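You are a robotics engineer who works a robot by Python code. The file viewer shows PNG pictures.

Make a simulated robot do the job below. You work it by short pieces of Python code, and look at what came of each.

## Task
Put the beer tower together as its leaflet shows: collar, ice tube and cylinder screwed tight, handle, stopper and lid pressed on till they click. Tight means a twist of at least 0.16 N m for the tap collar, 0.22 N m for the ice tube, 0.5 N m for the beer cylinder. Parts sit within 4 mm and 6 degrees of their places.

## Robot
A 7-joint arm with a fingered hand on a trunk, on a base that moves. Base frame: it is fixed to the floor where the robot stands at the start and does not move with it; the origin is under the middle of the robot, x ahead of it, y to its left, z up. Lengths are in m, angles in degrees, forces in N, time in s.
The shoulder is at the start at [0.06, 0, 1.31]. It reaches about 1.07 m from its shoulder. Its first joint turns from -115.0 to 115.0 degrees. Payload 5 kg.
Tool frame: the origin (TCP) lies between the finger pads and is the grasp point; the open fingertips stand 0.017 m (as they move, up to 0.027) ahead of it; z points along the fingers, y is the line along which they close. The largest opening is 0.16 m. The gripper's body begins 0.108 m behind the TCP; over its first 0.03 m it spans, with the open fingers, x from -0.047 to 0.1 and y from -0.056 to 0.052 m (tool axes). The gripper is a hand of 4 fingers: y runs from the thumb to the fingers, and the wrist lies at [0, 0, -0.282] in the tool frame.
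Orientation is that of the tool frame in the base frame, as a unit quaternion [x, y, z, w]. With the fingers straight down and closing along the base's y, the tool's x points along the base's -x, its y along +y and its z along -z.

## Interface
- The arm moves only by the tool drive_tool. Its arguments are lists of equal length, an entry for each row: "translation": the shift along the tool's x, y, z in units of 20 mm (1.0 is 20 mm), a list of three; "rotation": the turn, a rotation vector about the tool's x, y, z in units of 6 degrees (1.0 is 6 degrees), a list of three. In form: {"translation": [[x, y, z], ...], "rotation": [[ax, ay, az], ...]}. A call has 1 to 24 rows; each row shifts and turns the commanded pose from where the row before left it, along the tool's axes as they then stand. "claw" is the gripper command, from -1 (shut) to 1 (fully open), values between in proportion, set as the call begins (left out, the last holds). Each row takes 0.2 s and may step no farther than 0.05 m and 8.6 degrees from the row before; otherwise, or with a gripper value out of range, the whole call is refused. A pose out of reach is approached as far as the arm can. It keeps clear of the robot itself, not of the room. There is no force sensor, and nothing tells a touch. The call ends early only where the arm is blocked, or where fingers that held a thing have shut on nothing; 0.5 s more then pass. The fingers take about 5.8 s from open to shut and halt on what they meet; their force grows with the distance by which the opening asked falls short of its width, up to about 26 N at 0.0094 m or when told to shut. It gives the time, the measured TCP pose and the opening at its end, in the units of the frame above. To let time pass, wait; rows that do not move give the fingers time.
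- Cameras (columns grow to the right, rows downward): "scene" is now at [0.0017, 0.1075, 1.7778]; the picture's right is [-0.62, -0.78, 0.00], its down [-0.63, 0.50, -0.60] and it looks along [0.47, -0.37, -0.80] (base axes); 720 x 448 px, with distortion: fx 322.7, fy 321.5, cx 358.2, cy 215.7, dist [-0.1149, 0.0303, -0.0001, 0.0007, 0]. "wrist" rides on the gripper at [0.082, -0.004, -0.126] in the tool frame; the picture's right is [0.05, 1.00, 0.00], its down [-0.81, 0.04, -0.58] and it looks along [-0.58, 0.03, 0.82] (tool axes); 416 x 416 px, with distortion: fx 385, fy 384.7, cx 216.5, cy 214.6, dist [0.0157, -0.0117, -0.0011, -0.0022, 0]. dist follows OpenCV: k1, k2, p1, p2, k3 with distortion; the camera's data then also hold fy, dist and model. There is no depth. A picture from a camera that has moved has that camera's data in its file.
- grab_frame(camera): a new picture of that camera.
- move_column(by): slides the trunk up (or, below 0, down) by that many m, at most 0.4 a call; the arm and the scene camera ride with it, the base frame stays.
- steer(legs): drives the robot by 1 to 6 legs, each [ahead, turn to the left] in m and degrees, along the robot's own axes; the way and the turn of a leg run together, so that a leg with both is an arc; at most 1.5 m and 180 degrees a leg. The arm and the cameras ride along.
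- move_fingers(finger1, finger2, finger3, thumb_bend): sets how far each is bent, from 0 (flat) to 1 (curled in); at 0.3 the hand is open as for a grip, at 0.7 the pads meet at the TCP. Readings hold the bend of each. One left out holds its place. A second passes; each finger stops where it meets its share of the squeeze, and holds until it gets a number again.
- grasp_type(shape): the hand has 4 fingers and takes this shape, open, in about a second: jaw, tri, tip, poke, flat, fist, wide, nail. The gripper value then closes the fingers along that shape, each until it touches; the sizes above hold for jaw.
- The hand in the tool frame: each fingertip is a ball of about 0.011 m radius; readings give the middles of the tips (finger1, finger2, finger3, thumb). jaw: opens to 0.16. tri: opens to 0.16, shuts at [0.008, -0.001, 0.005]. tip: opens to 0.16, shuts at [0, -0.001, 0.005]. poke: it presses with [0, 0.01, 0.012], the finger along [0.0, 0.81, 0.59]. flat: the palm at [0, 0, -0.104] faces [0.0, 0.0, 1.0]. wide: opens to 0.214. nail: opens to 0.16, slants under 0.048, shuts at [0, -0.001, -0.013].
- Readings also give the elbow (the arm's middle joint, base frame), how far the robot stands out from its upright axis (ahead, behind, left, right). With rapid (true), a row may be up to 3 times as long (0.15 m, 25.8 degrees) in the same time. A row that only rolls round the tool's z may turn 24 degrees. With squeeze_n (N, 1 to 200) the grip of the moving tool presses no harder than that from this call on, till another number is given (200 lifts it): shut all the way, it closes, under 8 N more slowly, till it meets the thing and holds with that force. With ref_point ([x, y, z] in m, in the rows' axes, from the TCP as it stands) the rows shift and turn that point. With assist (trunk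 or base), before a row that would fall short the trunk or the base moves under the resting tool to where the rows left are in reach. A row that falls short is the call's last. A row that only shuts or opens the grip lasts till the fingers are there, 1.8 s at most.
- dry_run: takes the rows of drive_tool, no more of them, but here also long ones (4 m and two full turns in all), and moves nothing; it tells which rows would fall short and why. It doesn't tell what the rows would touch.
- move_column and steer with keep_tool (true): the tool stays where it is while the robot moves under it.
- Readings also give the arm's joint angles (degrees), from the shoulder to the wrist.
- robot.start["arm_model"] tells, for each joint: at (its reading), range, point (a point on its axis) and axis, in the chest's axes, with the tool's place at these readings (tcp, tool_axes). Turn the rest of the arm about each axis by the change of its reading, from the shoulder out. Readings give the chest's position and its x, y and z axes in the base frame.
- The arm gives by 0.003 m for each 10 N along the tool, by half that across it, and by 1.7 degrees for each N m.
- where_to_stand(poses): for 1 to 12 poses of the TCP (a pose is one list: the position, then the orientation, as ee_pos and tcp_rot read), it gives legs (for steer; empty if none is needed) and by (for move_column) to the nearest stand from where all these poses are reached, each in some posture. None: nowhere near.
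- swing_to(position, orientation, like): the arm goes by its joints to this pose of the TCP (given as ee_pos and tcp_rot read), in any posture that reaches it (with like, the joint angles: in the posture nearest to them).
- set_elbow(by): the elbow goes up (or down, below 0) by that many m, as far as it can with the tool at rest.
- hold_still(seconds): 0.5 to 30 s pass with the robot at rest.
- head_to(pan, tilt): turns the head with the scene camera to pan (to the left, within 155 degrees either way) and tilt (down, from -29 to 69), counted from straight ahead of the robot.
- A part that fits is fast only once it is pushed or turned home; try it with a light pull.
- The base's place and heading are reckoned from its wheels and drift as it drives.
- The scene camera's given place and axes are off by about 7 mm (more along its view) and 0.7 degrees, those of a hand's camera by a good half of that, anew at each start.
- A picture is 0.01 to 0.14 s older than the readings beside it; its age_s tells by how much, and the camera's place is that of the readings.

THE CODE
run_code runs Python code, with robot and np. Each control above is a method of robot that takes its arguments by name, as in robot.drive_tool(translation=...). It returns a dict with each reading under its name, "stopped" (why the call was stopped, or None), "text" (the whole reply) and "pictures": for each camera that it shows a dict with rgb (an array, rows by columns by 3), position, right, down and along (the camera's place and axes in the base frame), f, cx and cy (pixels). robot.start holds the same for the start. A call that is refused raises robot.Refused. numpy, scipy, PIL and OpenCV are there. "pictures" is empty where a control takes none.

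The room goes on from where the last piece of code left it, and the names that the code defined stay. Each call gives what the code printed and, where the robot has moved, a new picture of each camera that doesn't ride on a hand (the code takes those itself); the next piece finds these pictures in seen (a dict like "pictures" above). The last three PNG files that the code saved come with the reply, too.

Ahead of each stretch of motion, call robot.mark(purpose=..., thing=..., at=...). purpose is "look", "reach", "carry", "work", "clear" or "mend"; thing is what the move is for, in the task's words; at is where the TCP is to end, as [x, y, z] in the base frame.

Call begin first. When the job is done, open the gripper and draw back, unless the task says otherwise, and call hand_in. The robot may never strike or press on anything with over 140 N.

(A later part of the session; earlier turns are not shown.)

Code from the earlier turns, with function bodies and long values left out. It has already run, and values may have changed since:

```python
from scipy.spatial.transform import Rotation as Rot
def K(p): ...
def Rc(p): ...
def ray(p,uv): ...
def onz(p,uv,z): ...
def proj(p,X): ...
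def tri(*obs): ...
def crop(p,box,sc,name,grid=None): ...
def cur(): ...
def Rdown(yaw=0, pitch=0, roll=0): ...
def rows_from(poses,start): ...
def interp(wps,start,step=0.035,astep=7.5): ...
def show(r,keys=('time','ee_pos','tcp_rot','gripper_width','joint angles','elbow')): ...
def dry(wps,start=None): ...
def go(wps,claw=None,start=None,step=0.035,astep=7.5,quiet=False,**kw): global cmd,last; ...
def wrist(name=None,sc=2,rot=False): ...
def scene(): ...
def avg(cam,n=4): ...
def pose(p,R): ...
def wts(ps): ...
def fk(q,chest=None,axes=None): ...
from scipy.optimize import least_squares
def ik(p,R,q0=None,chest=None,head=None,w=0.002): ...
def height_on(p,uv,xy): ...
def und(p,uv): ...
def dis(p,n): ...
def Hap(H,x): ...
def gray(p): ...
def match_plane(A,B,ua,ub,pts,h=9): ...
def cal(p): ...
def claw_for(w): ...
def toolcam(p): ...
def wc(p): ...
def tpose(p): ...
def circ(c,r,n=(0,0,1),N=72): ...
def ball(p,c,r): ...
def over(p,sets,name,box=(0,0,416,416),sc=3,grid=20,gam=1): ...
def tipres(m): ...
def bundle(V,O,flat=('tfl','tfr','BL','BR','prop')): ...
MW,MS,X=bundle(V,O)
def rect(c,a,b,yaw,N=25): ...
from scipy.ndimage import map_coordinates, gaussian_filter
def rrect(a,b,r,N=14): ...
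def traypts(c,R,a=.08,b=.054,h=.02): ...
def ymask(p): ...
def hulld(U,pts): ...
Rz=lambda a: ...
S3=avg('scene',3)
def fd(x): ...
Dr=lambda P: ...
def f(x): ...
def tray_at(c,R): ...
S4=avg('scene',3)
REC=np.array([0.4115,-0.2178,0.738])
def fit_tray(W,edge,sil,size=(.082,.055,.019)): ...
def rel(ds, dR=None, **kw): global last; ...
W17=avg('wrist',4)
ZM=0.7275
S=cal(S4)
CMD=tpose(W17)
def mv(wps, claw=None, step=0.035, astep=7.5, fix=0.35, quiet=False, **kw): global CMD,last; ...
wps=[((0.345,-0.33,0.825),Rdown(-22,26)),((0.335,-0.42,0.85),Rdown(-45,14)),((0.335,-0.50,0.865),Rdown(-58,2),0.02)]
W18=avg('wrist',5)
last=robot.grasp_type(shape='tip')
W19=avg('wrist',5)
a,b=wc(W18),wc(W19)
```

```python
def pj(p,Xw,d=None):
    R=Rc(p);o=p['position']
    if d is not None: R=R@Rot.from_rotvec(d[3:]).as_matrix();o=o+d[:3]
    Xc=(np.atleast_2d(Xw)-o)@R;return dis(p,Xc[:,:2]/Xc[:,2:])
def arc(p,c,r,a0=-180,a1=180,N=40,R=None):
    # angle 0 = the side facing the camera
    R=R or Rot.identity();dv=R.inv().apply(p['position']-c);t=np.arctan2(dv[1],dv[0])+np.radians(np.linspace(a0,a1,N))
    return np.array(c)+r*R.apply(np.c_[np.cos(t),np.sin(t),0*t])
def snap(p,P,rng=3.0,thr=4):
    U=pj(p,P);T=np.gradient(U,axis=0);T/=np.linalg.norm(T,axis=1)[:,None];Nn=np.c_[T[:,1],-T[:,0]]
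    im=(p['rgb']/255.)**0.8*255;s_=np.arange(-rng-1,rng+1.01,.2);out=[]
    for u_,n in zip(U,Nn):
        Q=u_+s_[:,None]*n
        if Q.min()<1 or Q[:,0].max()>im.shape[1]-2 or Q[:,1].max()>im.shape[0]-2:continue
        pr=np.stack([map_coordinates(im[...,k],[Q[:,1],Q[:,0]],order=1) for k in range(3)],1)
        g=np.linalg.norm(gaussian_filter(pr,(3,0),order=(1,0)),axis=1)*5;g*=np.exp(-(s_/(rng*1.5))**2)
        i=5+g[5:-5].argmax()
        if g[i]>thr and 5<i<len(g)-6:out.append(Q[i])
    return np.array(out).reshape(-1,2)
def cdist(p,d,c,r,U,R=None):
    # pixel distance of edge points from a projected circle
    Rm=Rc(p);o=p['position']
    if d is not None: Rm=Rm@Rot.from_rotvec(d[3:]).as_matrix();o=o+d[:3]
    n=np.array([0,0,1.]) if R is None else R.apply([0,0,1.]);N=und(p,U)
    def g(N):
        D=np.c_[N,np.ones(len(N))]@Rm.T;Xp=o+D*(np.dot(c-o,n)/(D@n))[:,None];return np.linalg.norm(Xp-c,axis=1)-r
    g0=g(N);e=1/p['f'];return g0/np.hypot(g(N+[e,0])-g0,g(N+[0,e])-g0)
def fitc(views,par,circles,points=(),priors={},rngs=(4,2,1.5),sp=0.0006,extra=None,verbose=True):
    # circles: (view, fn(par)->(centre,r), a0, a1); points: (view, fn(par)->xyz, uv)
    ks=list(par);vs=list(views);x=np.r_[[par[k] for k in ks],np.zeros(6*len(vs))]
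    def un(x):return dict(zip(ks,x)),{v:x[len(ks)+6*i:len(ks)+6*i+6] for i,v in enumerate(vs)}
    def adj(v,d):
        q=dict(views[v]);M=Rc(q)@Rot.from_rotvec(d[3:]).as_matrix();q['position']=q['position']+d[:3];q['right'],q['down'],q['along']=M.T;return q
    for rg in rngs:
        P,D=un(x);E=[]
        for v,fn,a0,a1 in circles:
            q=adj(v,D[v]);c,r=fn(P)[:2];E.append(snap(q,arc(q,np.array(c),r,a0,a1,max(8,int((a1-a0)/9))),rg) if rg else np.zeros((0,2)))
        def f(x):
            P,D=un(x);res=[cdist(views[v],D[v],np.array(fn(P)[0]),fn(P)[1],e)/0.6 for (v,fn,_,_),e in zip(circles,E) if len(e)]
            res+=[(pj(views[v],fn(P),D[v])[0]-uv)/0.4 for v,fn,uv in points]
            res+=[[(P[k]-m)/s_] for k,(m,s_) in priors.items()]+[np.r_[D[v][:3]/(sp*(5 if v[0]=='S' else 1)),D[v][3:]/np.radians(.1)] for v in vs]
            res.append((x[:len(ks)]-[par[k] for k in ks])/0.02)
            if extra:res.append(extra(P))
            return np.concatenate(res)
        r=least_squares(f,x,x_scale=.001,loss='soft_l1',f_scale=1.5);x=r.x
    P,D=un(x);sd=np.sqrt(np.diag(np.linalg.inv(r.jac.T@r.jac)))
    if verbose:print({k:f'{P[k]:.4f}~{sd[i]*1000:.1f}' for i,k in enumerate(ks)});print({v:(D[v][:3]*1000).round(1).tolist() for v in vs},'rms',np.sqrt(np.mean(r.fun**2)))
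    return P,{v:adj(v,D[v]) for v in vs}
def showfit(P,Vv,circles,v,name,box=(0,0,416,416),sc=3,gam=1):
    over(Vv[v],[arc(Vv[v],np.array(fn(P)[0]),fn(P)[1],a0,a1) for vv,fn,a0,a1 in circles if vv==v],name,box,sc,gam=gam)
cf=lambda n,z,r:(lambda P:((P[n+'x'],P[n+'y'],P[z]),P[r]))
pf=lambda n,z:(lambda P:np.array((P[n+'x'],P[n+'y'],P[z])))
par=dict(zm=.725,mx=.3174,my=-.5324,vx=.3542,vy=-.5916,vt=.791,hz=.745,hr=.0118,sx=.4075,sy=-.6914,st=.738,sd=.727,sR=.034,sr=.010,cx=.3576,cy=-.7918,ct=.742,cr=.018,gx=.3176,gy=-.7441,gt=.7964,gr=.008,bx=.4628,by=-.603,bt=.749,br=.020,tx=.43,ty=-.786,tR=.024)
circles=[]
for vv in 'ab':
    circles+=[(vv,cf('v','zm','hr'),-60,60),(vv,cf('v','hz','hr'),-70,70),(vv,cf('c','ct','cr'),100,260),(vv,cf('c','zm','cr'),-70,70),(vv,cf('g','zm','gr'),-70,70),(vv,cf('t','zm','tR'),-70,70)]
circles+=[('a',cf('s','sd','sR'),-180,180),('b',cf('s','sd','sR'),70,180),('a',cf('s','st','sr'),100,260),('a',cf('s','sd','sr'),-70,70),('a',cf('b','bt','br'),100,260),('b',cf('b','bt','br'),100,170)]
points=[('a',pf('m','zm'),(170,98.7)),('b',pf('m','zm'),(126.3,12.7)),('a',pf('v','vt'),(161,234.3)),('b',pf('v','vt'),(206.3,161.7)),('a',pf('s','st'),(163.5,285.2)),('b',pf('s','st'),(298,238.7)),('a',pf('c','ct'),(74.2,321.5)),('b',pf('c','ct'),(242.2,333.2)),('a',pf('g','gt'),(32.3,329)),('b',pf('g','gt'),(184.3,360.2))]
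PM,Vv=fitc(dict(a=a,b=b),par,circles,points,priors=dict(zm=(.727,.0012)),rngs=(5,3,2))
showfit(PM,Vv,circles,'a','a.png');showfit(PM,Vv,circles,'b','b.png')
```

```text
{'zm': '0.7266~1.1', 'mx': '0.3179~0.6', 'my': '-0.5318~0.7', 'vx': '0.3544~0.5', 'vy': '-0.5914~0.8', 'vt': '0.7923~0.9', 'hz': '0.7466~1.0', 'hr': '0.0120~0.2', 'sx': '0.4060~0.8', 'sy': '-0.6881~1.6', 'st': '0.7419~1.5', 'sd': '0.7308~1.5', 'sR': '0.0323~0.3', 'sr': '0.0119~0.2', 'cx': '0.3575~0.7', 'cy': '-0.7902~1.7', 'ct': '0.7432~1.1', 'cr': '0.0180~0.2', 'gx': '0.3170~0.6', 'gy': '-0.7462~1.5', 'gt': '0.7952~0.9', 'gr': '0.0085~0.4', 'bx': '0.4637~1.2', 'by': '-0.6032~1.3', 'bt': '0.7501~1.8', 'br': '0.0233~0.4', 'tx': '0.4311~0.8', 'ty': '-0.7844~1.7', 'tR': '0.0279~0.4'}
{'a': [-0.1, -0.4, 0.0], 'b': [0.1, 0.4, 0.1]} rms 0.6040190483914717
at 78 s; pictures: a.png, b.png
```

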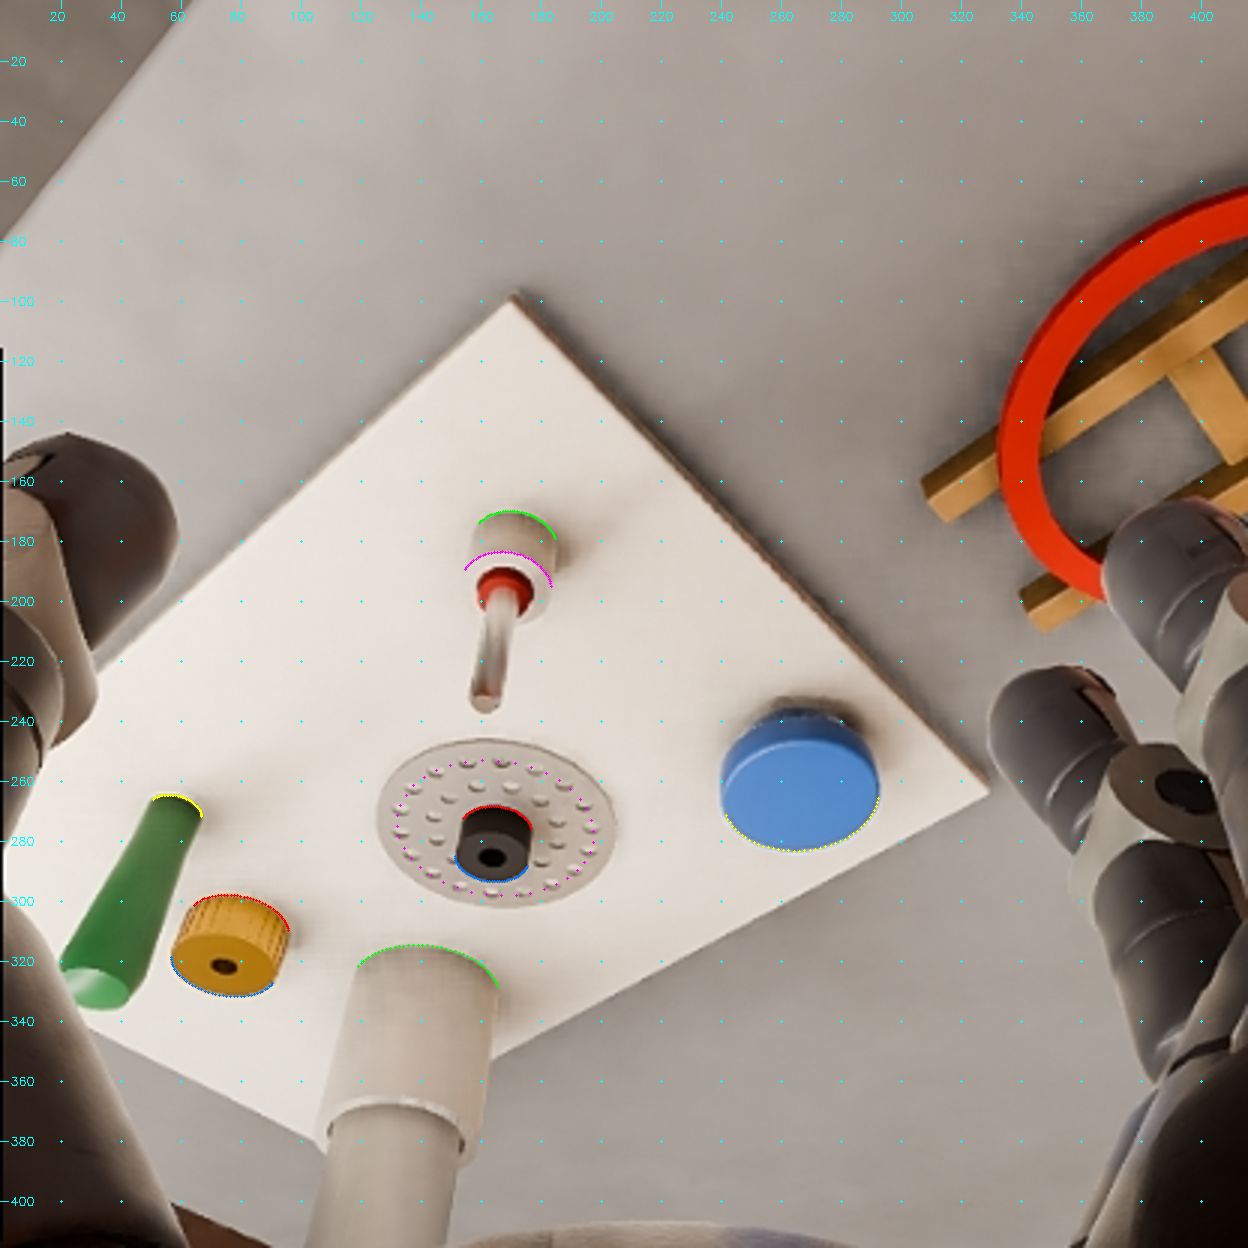

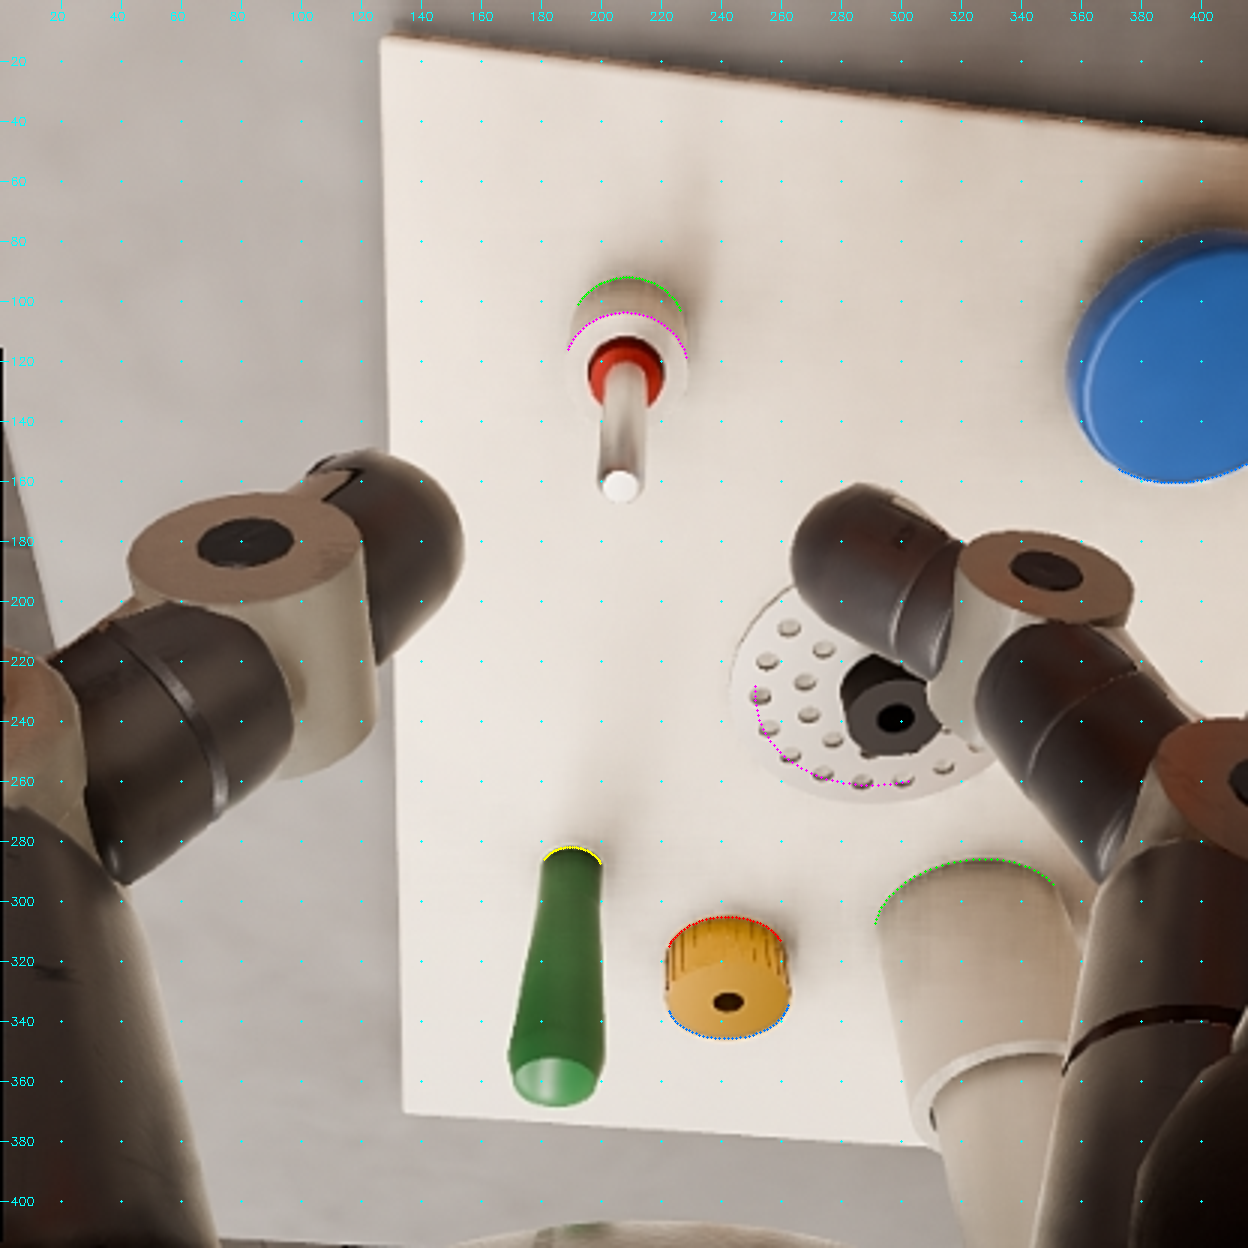

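```python
Rg=Rdown(-100,0);g=np.array([PM['vx'],PM['vy'],PM['vt']-0.009])-Rg.apply([0,-0.0005,0.005])
mv([(g+[0,0,0.02],Rg,0.008),(g+[0,0,0.004],Rg,0.005),(g,Rg,0.002)],claw=claw_for(0.018),squeeze_n=10)
print(last['fingertips'])
W20=avg('wrist',5);print(tpose(W20)[0]-g)
w=wc(W20)
over(w,[circ((PM['vx'],PM['vy'],PM['vt']),.003),circ((PM['vx'],PM['vy'],PM['hz']),.012),circ((PM['vx'],PM['vy'],PM['zm']),.012)],'a.png',(110,100,310,260),6)
```

```text
t 80.2 p [ 0.3569 -0.5921  0.7904] err [ 2.  -0.6  2.1] [-0.16  0.01 -0.07] w 0.017 q [6.0, 93.7, -59.6, 102.2, -59.1, -71.9, 104.0] elbow [0.4142, -0.251, 1.2696]
[[0.0295, 0.1237, -0.0147], [0.0002, 0.0194, 0.0067], [-0.0302, 0.1208, -0.012], [-0.0003, -0.0221, 0.0045]]
[0.0013 0.     0.0013]
at 80 s; pictures: scene, a.png
```

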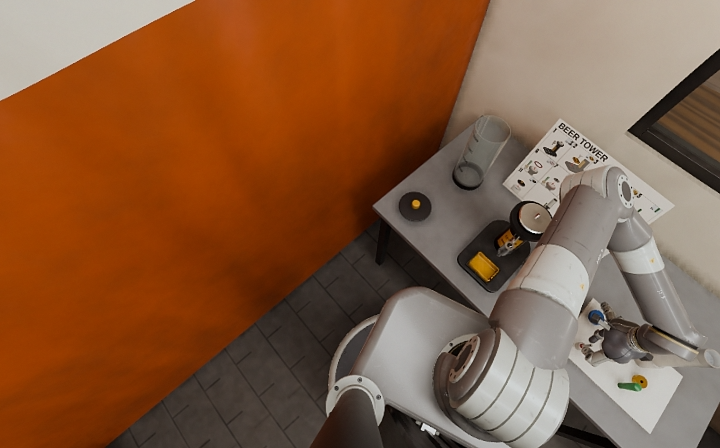

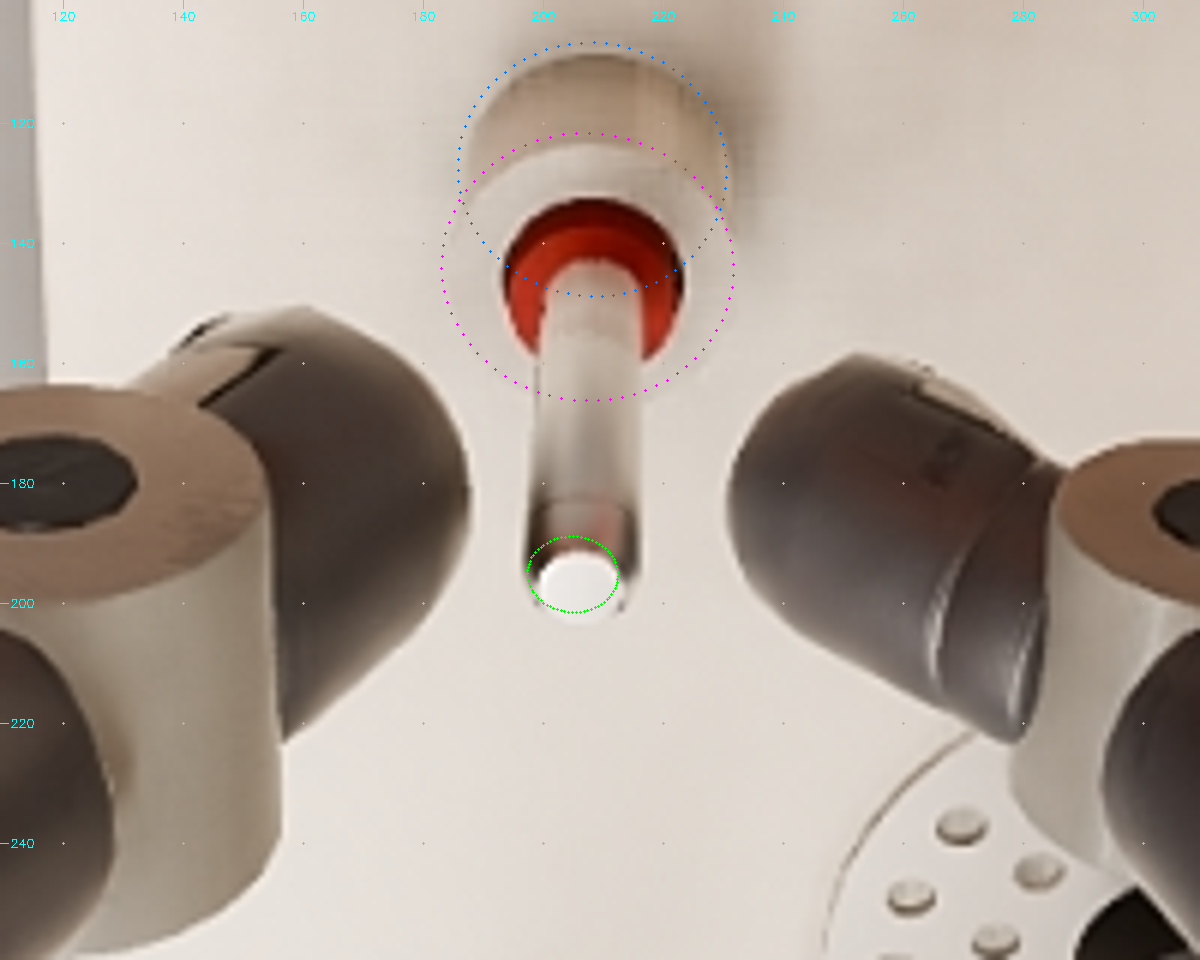

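```python
def grip(claw,n=1,**kw):
    global last
    last=robot.drive_tool(translation=[[0,0,0]]*n,rotation=[[0,0,0]]*n,claw=claw,**kw);print('t',last['time'],last['stopped'],'w',last['gripper_width'],last['fingertips'],last['ee_pos'])
grip(-1,2,squeeze_n=10)
W21=avg('wrist',4);crop(W21,(110,100,310,260),4,'a.png',20)
robot.mark(purpose='carry',thing='tap valve',at=[0.4115,-0.218,0.99])
mv([(CMD[0]+[0,0,0.006],Rg,0.003),(CMD[0]+[0,0,0.04],Rg,0.008)])
W22=avg('wrist',4);crop(W22,(110,60,310,260),5,'b.png',20)
```

```text
t 81.9 None w 0.0037 [[0.0305, 0.1073, -0.0017], [0.0, 0.0116, 0.0064], [-0.0299, 0.1064, -0.001], [-0.0002, -0.0156, 0.0042]] [0.357, -0.5921, 0.7904]
t 83.7 p [ 0.3555 -0.5908  0.8297] err [-0.1  0.9  0.6] [-0.32  0.03 -0.07] w 0.0034 q [4.6, 89.9, -62.3, 105.9, -61.3, -74.4, 104.6] elbow [0.4163, -0.2452, 1.293]
at 84 s; pictures: scene, a.png, b.png
```

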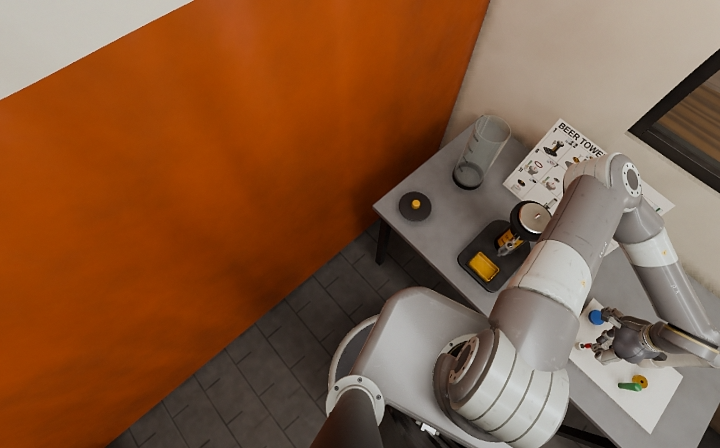

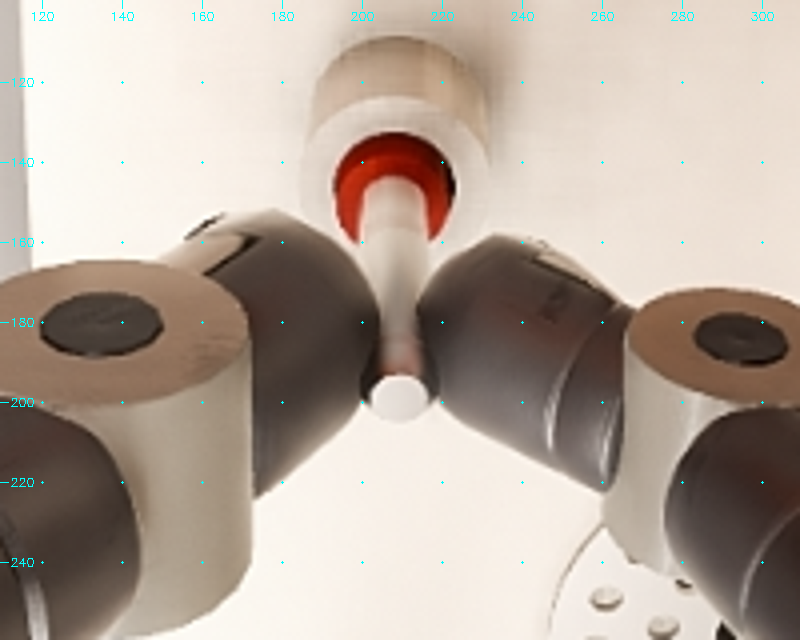

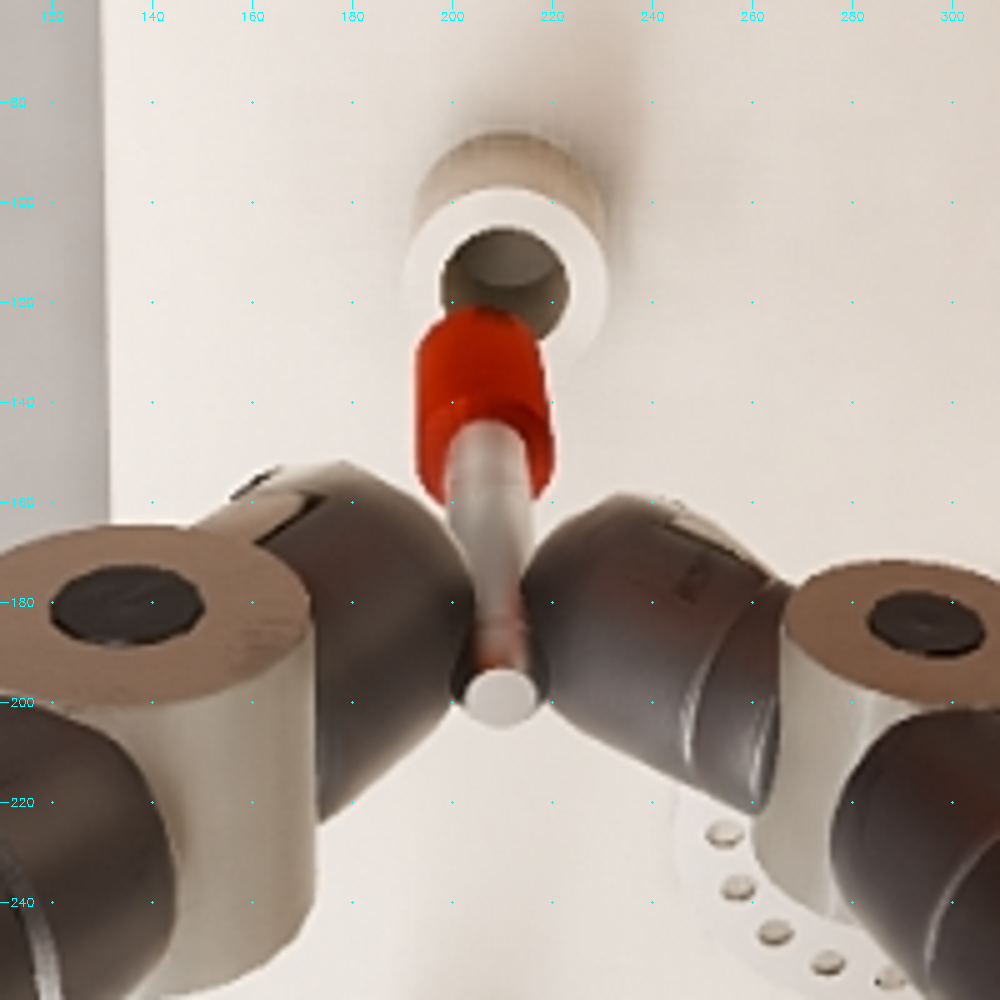

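```python
wps=[((0.36,-0.56,0.90),Rg,0.025),((0.38,-0.45,1.01),Rdown(-95,0)),((0.40,-0.32,1.055),Rdown(-88,0)),((0.402,-0.225,1.055),Rdown(-80,0),0.02)]
dry(wps);mv(wps,astep=5)
W23=avg('wrist',5);crop(W23,(0,0,416,416),3,'a.png',20)
```

```text
every row is in reach
fingertips at the last pose, as now bent (base frame): [[0.49, -0.18, 1.052], [0.412, -0.224, 1.05], [0.506, -0.238, 1.052], [0.388, -0.229, 1.052]]
t 87.9 p [ 0.4019 -0.2243  1.0544] err [-0.1  0.7 -0.6] [ 0.   0.  -0.1] w 0.0034 q [-60.7, 64.6, -83.9, 134.5, -81.8, -80.9, 129.5] elbow [0.2021, 0.0885, 1.4738]
at 88 s; pictures: scene, a.png
```

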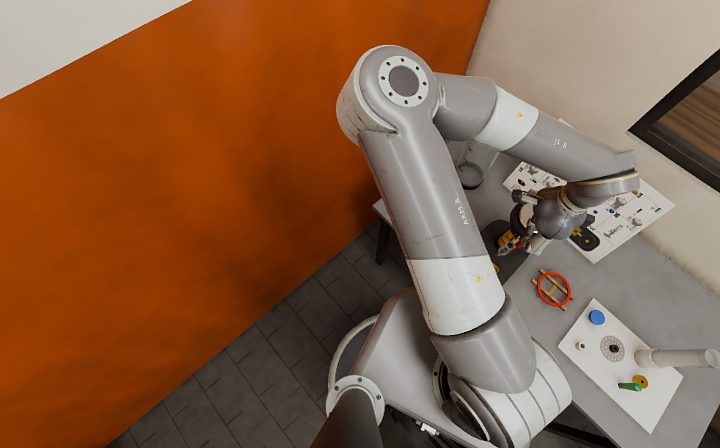

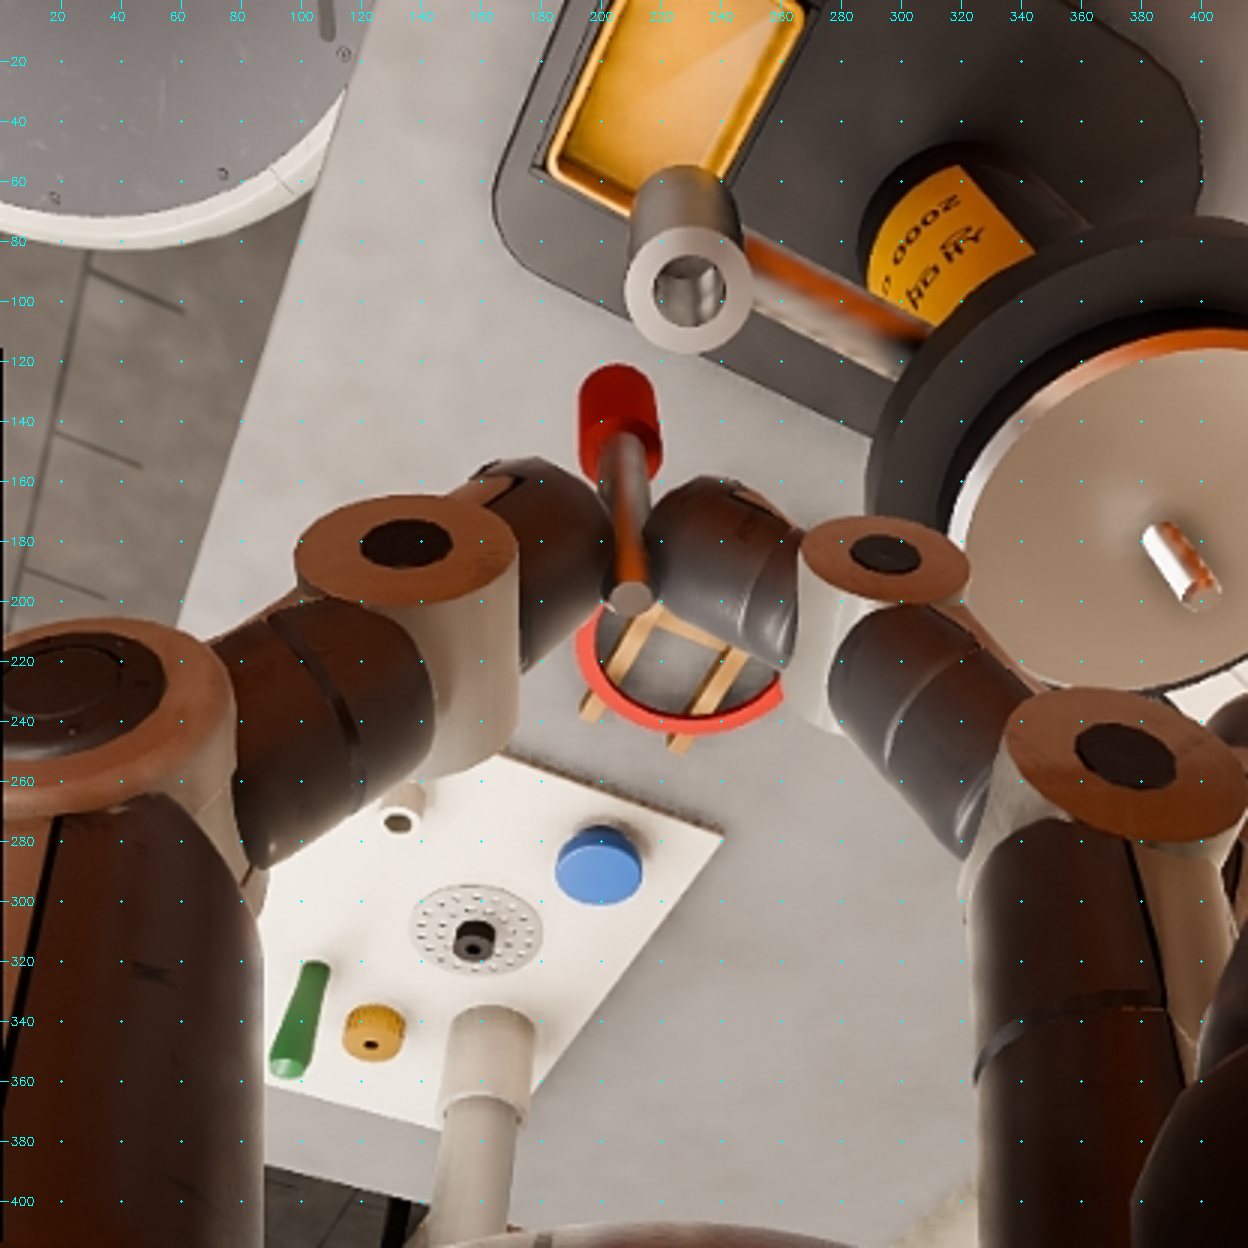

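```python
zt,e=height_on(wc(W23),(229,96.3),REC[:2]);print(zt,e)
mv([((0.411,-0.2175,zt+0.085),Rdown(-20,0)),((0.411,-0.2165,zt+0.078),Rdown(-8,0),0.003)],astep=6)
W24=avg('wrist',5);crop(W24,(0,0,416,416),3,'a.png',20);crop(W24,(170,80,250,215),9,'b.png',10)
```

```text
0.9525571692285788 0.00026006273964919614
t 91.1 p [ 0.4104 -0.2167  1.028 ] err [-0.6 -0.2 -2.6] [-0.11  0.01  0.2 ] w 0.0034 q [-60.5, 70.7, -82.1, 133.2, -74.8, -84.6, 58.5] elbow [0.2091, 0.1038, 1.4277]
at 91 s; pictures: scene, a.png, b.png
```

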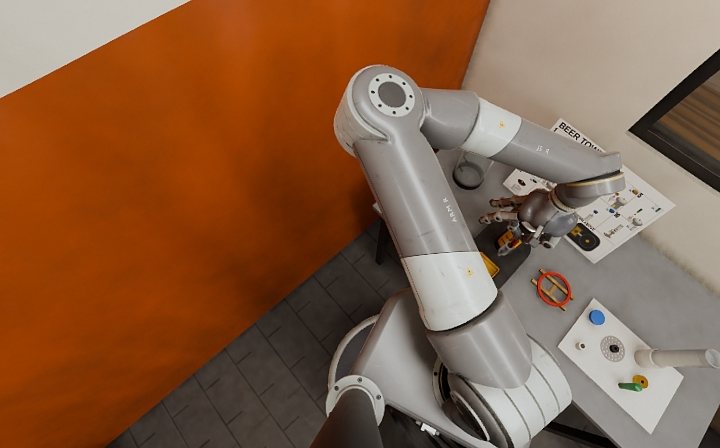

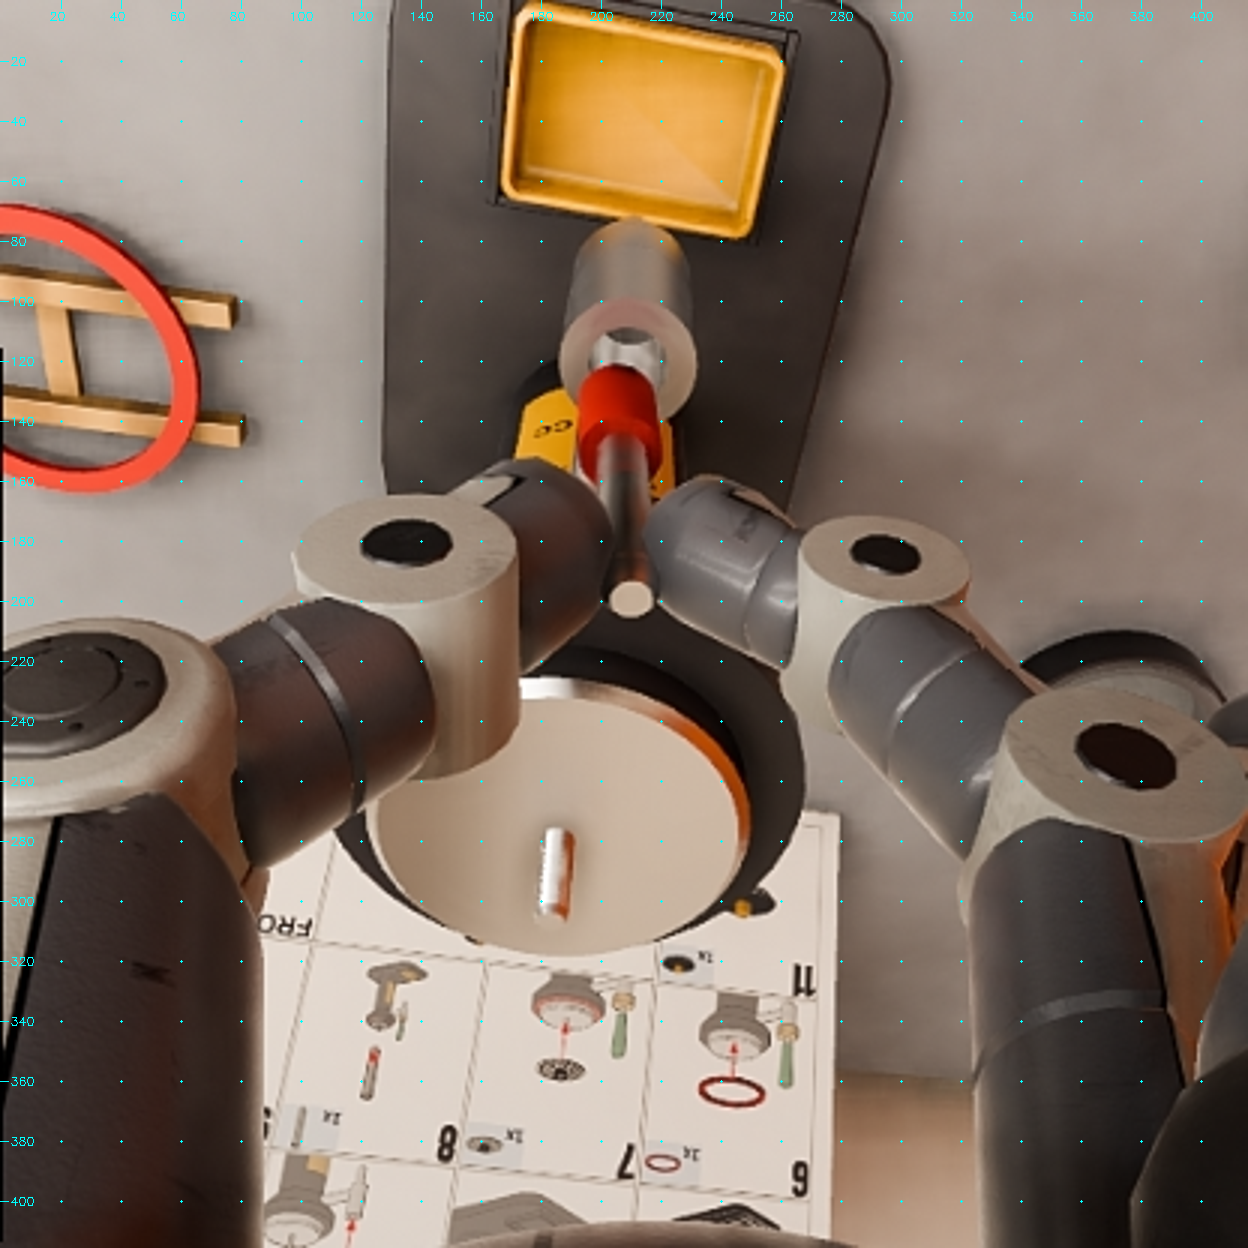

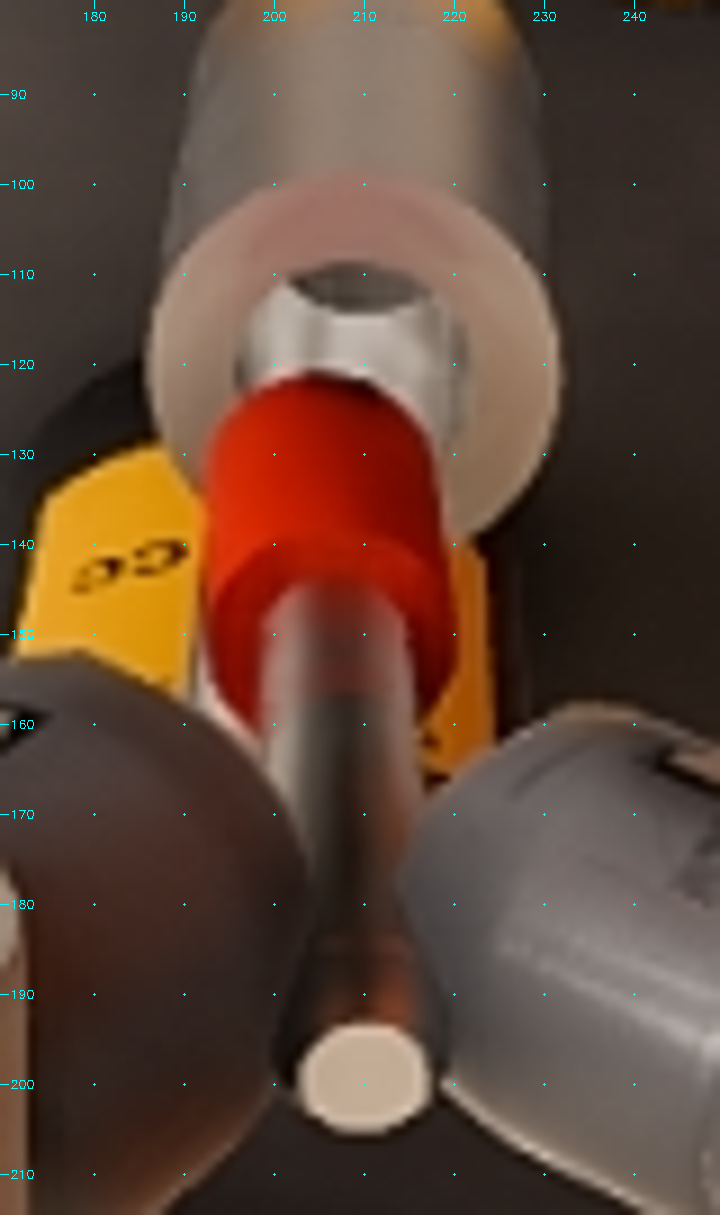

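```python
par=dict(tx=.4115,ty=-.2178,tz=.9525,tR=.0135,tr=.0076,hx=.5285,hy=-.247,dz=.961,dr=.0455,fz=.945,fr=.063,sz=.984)
circles=[('a',cf('t','tz','tR'),-180,180),('a',cf('t','tz','tr'),-180,180),('b',cf('t','tz','tR'),-110,110),('b',cf('t','tz','tr'),-80,80)]
points=[('a',pf('h','sz'),(400,198.7)),('b',pf('h','sz'),(183.3,307))]
PT,Vv=fitc(dict(a=wc(W23),b=wc(W24)),par,circles,points,rngs=(4,2,1.5))
T=toolcam(W24)
top=onz(T,(209.9,199.3),-0.004);print('top',top)
for L in (0.064,0.0657):
    bot=onz(T,(205.3,132.7),-0.004+L);print('bot',bot,np.degrees((bot-top)[:2]/L), 'dia',25.3/385*np.dot(bot-T['position'],T['along']))
print('in holder',onz(T,(206.3,197.5),-0.004),onz(T,(208.3,146.3),-0.004+0.0457))
t,R=tpose(W24);print(t,CMD[0],'bottom world',t+R.apply(bot))
print('tap in tool',onz(T,(208.8,120.8),t[2]-PT['tz']))
over(Vv['a'],[circ((PT['tx'],PT['ty'],PT['tz']),PT['tR']),circ((PT['tx'],PT['ty'],PT['tz']),PT['tr'])],'a.png',(190,60,270,130),9)
```

```text
{'tx': '0.4121~0.8', 'ty': '-0.2179~0.7', 'tz': '0.9524~2.6', 'tR': '0.0131~0.2', 'tr': '0.0074~0.1', 'hx': '0.5278~2.1', 'hy': '-0.2456~1.1', 'dz': '0.9610~20.0', 'dr': '0.0455~20.0', 'fz': '0.9450~20.0', 'fr': '0.0630~20.0', 'sz': '0.9854~2.4'}
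{'a': [-0.0, 0.0, -0.1], 'b': [0.0, -0.0, 0.1]} rms 0.35306369507818125
top [-0.0012  0.0003 -0.004 ]
bot [-0.0012 -0.0031  0.06  ] [-0.0163 -3.0375] dia 0.01346562889947404
bot [-0.002  -0.0031  0.0617] [-0.6679 -2.9714] dia 0.01358496032523404
in holder [-0.0004 -0.0012 -0.004 ] [-0.0002 -0.0012  0.0417]
[ 0.4111 -0.2162  1.028 ] [ 0.4108 -0.2166  1.0297] bottom world [ 0.4125 -0.2196  0.9663]
tap in tool [-0.0008 -0.0015  0.0756]
at 91 s; pictures: a.png
```

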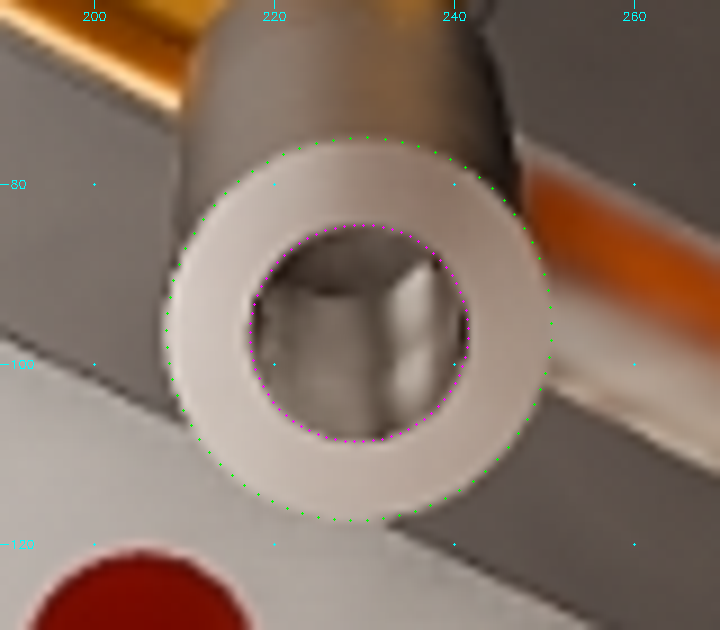

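```python
def level(R,axis):
    a=R.apply(axis);a/=np.linalg.norm(a);c=np.cross(a,[0,0,-1.]);return Rot.from_rotvec(c/np.linalg.norm(c)*np.arcsin(np.linalg.norm(c)))*R if np.linalg.norm(c)>1e-9 else R
TAP=np.array([0.4120,-0.2179,0.9527])
vb=np.array([-0.0016,-0.0031,0.061]);Rv=level(Rdown(-8,0),vb-top)
g=TAP-Rv.apply(vb)
mv([(g+[0,0,0.006],Rv,0.003),(g+[0,0,0.0025],Rv,0.0018)])
W25=avg('wrist',5);t,R=tpose(W25);print(t+R.apply(vb)-TAP)
over(wc(W25),[circ(TAP,.0131),circ(t+R.apply(vb),.0068)],'a.png',(170,80,250,215),9,10)
```

```text
t 92.6 p [ 0.411  -0.2169  1.016 ] err [ 0.2  0.9 -0.3] [0.   0.19 0.2 ] w 0.0034 q [-57.1, 69.9, -79.4, 133.1, -72.5, -85.1, 55.5] elbow [0.2269, 0.0907, 1.4355]
[0.0002 0.0008 0.0023]
at 93 s; pictures: scene, a.png
```

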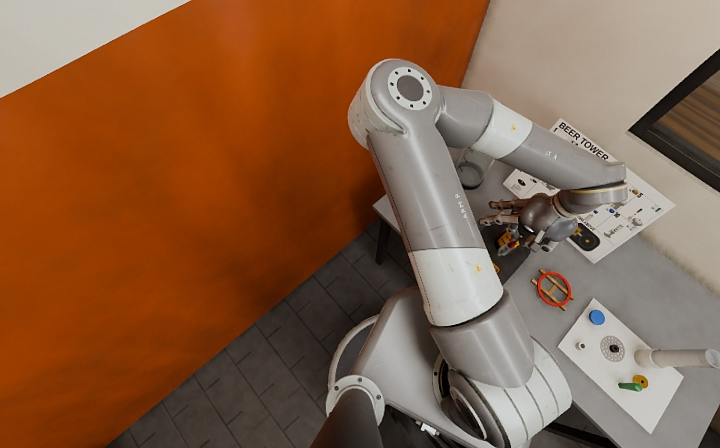

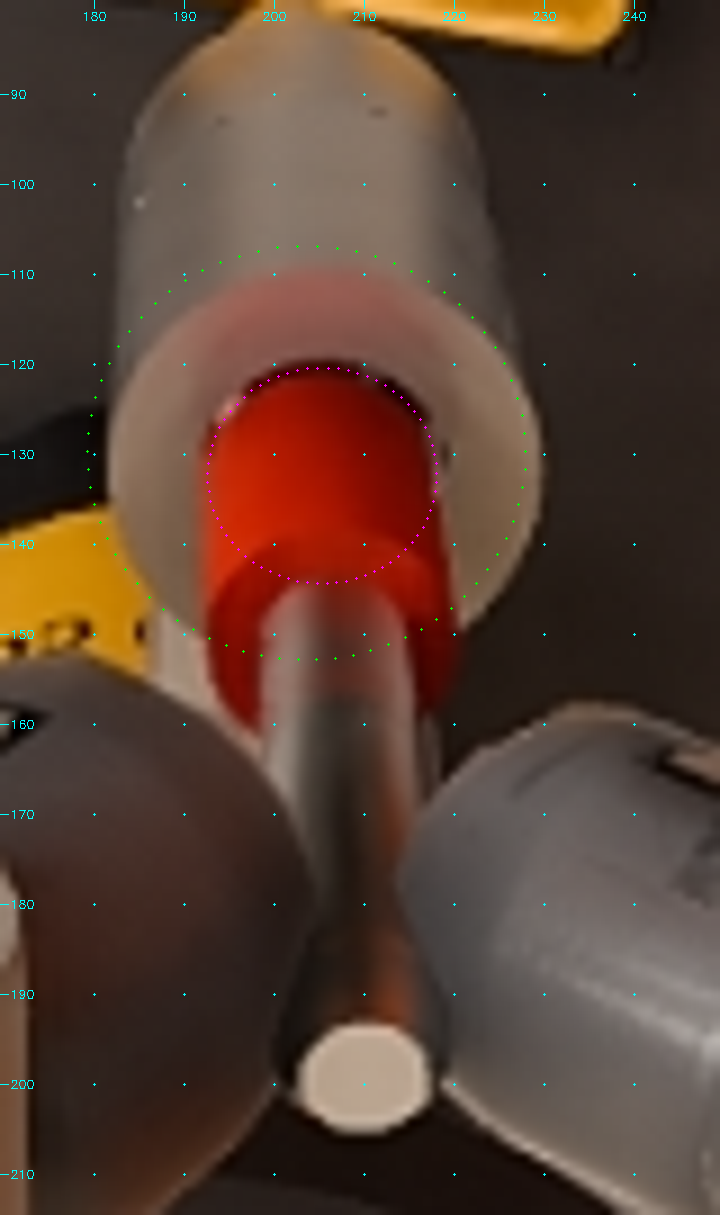

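```python
p=CMD[0]+[0.0004,0,0]
mv([(p+[0,0,-0.001],Rv,0.001),(p+[0,0,-0.009],Rv,0.0016)],fix=0)
W26=avg('wrist',4);t,R=tpose(W26);print(t+R.apply(vb)-TAP)
over(wc(W26),[circ(TAP,.0131),circ(t+R.apply(vb),.0068)],'a.png',(170,80,250,215),7,10)
```

```text
t 94.3 p [ 0.4117 -0.2166  1.0079] err [0.4 0.9 0.7] [0.   0.19 0.2 ] w 0.0034 q [-56.6, 71.0, -78.4, 132.8, -71.0, -85.1, 55.1] elbow [0.2328, 0.0929, 1.4283]
[ 0.0007  0.0004 -0.0062]
at 94 s; pictures: scene, a.png
```

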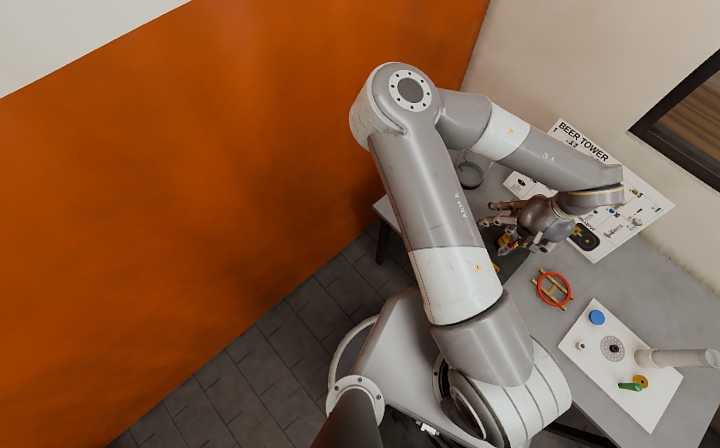

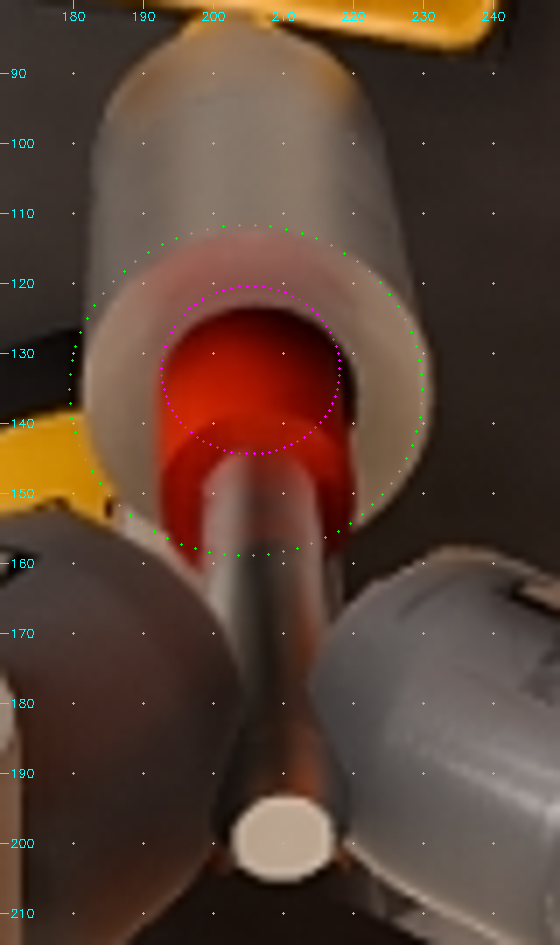

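```python
w=Vv['a'];dv=TAP[:2]-w['position'][:2];dv/=np.linalg.norm(dv)
zf=height_on(w,(226,92.3),TAP[:2]+dv*.0073)[0];print('floor',zf,TAP[2]-zf)
dep=min(TAP[2]-zf,0.03)
p=CMD[0].copy();p[2]=g[2]-dep;p[:2]+=[-0.0002,0.0003]
mv([(p+[0,0,0.003],Rv,0.004),(p,Rv,0.0015)],fix=0)
W27=avg('wrist',4);t,R=tpose(W27);print(t+R.apply(vb)-TAP)
over(wc(W27),[circ(TAP,.0131)],'a.png',(170,80,250,215),7,10)
```

```text
floor 0.9214377566478081 0.031262243352191854
t 96.3 p [ 0.411  -0.2177  0.9848] err [-0.1 -0.5  1. ] [0.   0.19 0.2 ] w 0.0039 q [-55.6, 72.4, -75.0, 132.7, -68.5, -83.1, 53.3] elbow [0.2399, 0.0925, 1.4149]
[ 0.0002  0.0006 -0.0282]
at 96 s; pictures: scene, a.png
```

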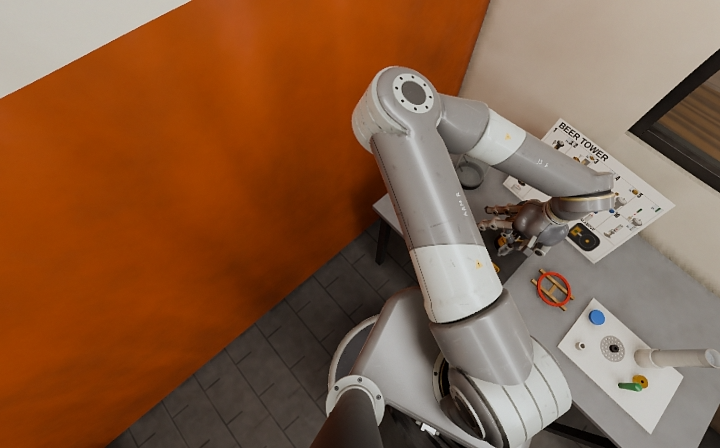

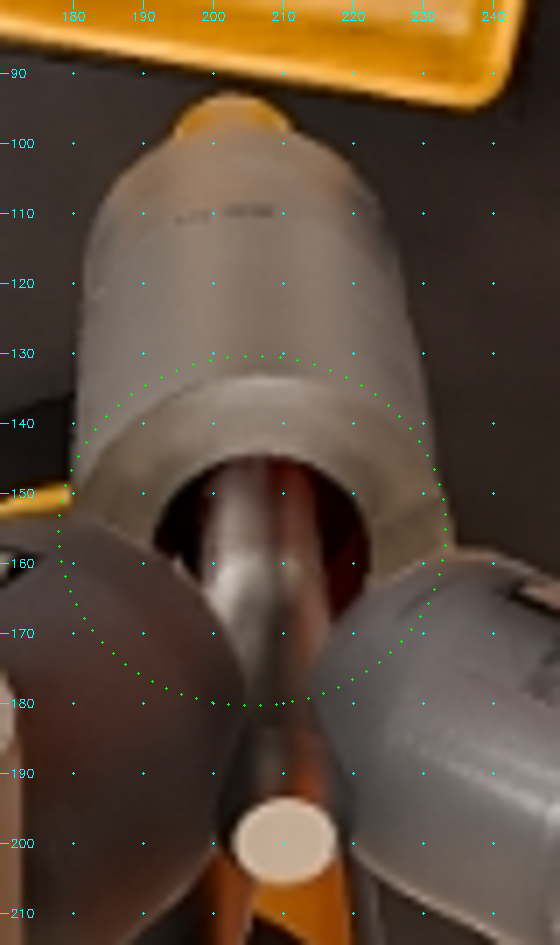

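```python
mv([(CMD[0]+[0,0,-0.0015],Rv,0.001)],fix=0)
robot.mark(purpose='clear',thing='tap valve',at=[0.41,-0.225,1.04])
grip(claw_for(0.022))
mv([(CMD[0]+[0,0,0.012],Rv,0.006),((0.408,-0.225,1.035),Rdown(-10,2),0.013)],claw=claw_for(0.055))
W28=avg('wrist',4);S5=avg('scene',3)
print('stem top',height_on(wc(W28),(0,0),TAP[:2]))
over(wc(W28),[circ(TAP,.0131),circ(TAP+[0,0,.0345],.003)],'a.png',(170,60,280,215),7,10)
def handpts():
    return [np.array([(x,y,z) for z in np.arange(-.3,-.09,.02)]) for x,y in[(0,0),(-.05,0),(-.07,0),(0,.056),(0,-.056)]]
for Sx,n,box in((S5,'b.png',(470,160,630,280)),(S3,'c.png',(420,90,540,210))):
    t,R=Sx['tool'];over(cal(Sx),[t+R.apply(P) for P in handpts()],n,box,7,20,gam=.7)
```

```text
t 96.8 p [ 0.411  -0.2178  0.9844] err [-0.1 -0.6  2.1] [-0.01  0.08  0.2 ] w 0.0036 q [-55.5, 72.4, -74.9, 132.7, -68.4, -83.0, 53.2] elbow [0.2412, 0.0939, 1.4142]
t 98.3 None w 0.0225 [[0.0305, 0.1241, -0.0141], [0.0001, 0.0219, 0.0061], [-0.0304, 0.123, -0.0131], [0.0001, -0.0235, 0.0038]] [0.4109, -0.2168, 0.9836]
t 100.1 p [ 0.4093 -0.2265  1.0361] err [ 1.3 -1.5  1.1] [0.06 0.04 0.25] w 0.0547 q [-60.6, 70.6, -83.5, 135.3, -73.5, -84.1, 57.5] elbow [0.2109, 0.1028, 1.4334]
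stem top (np.float64(1.1230062893397519), np.float64(0.08782658849541923))
at 100 s; pictures: scene, a.png, b.png, c.png
```

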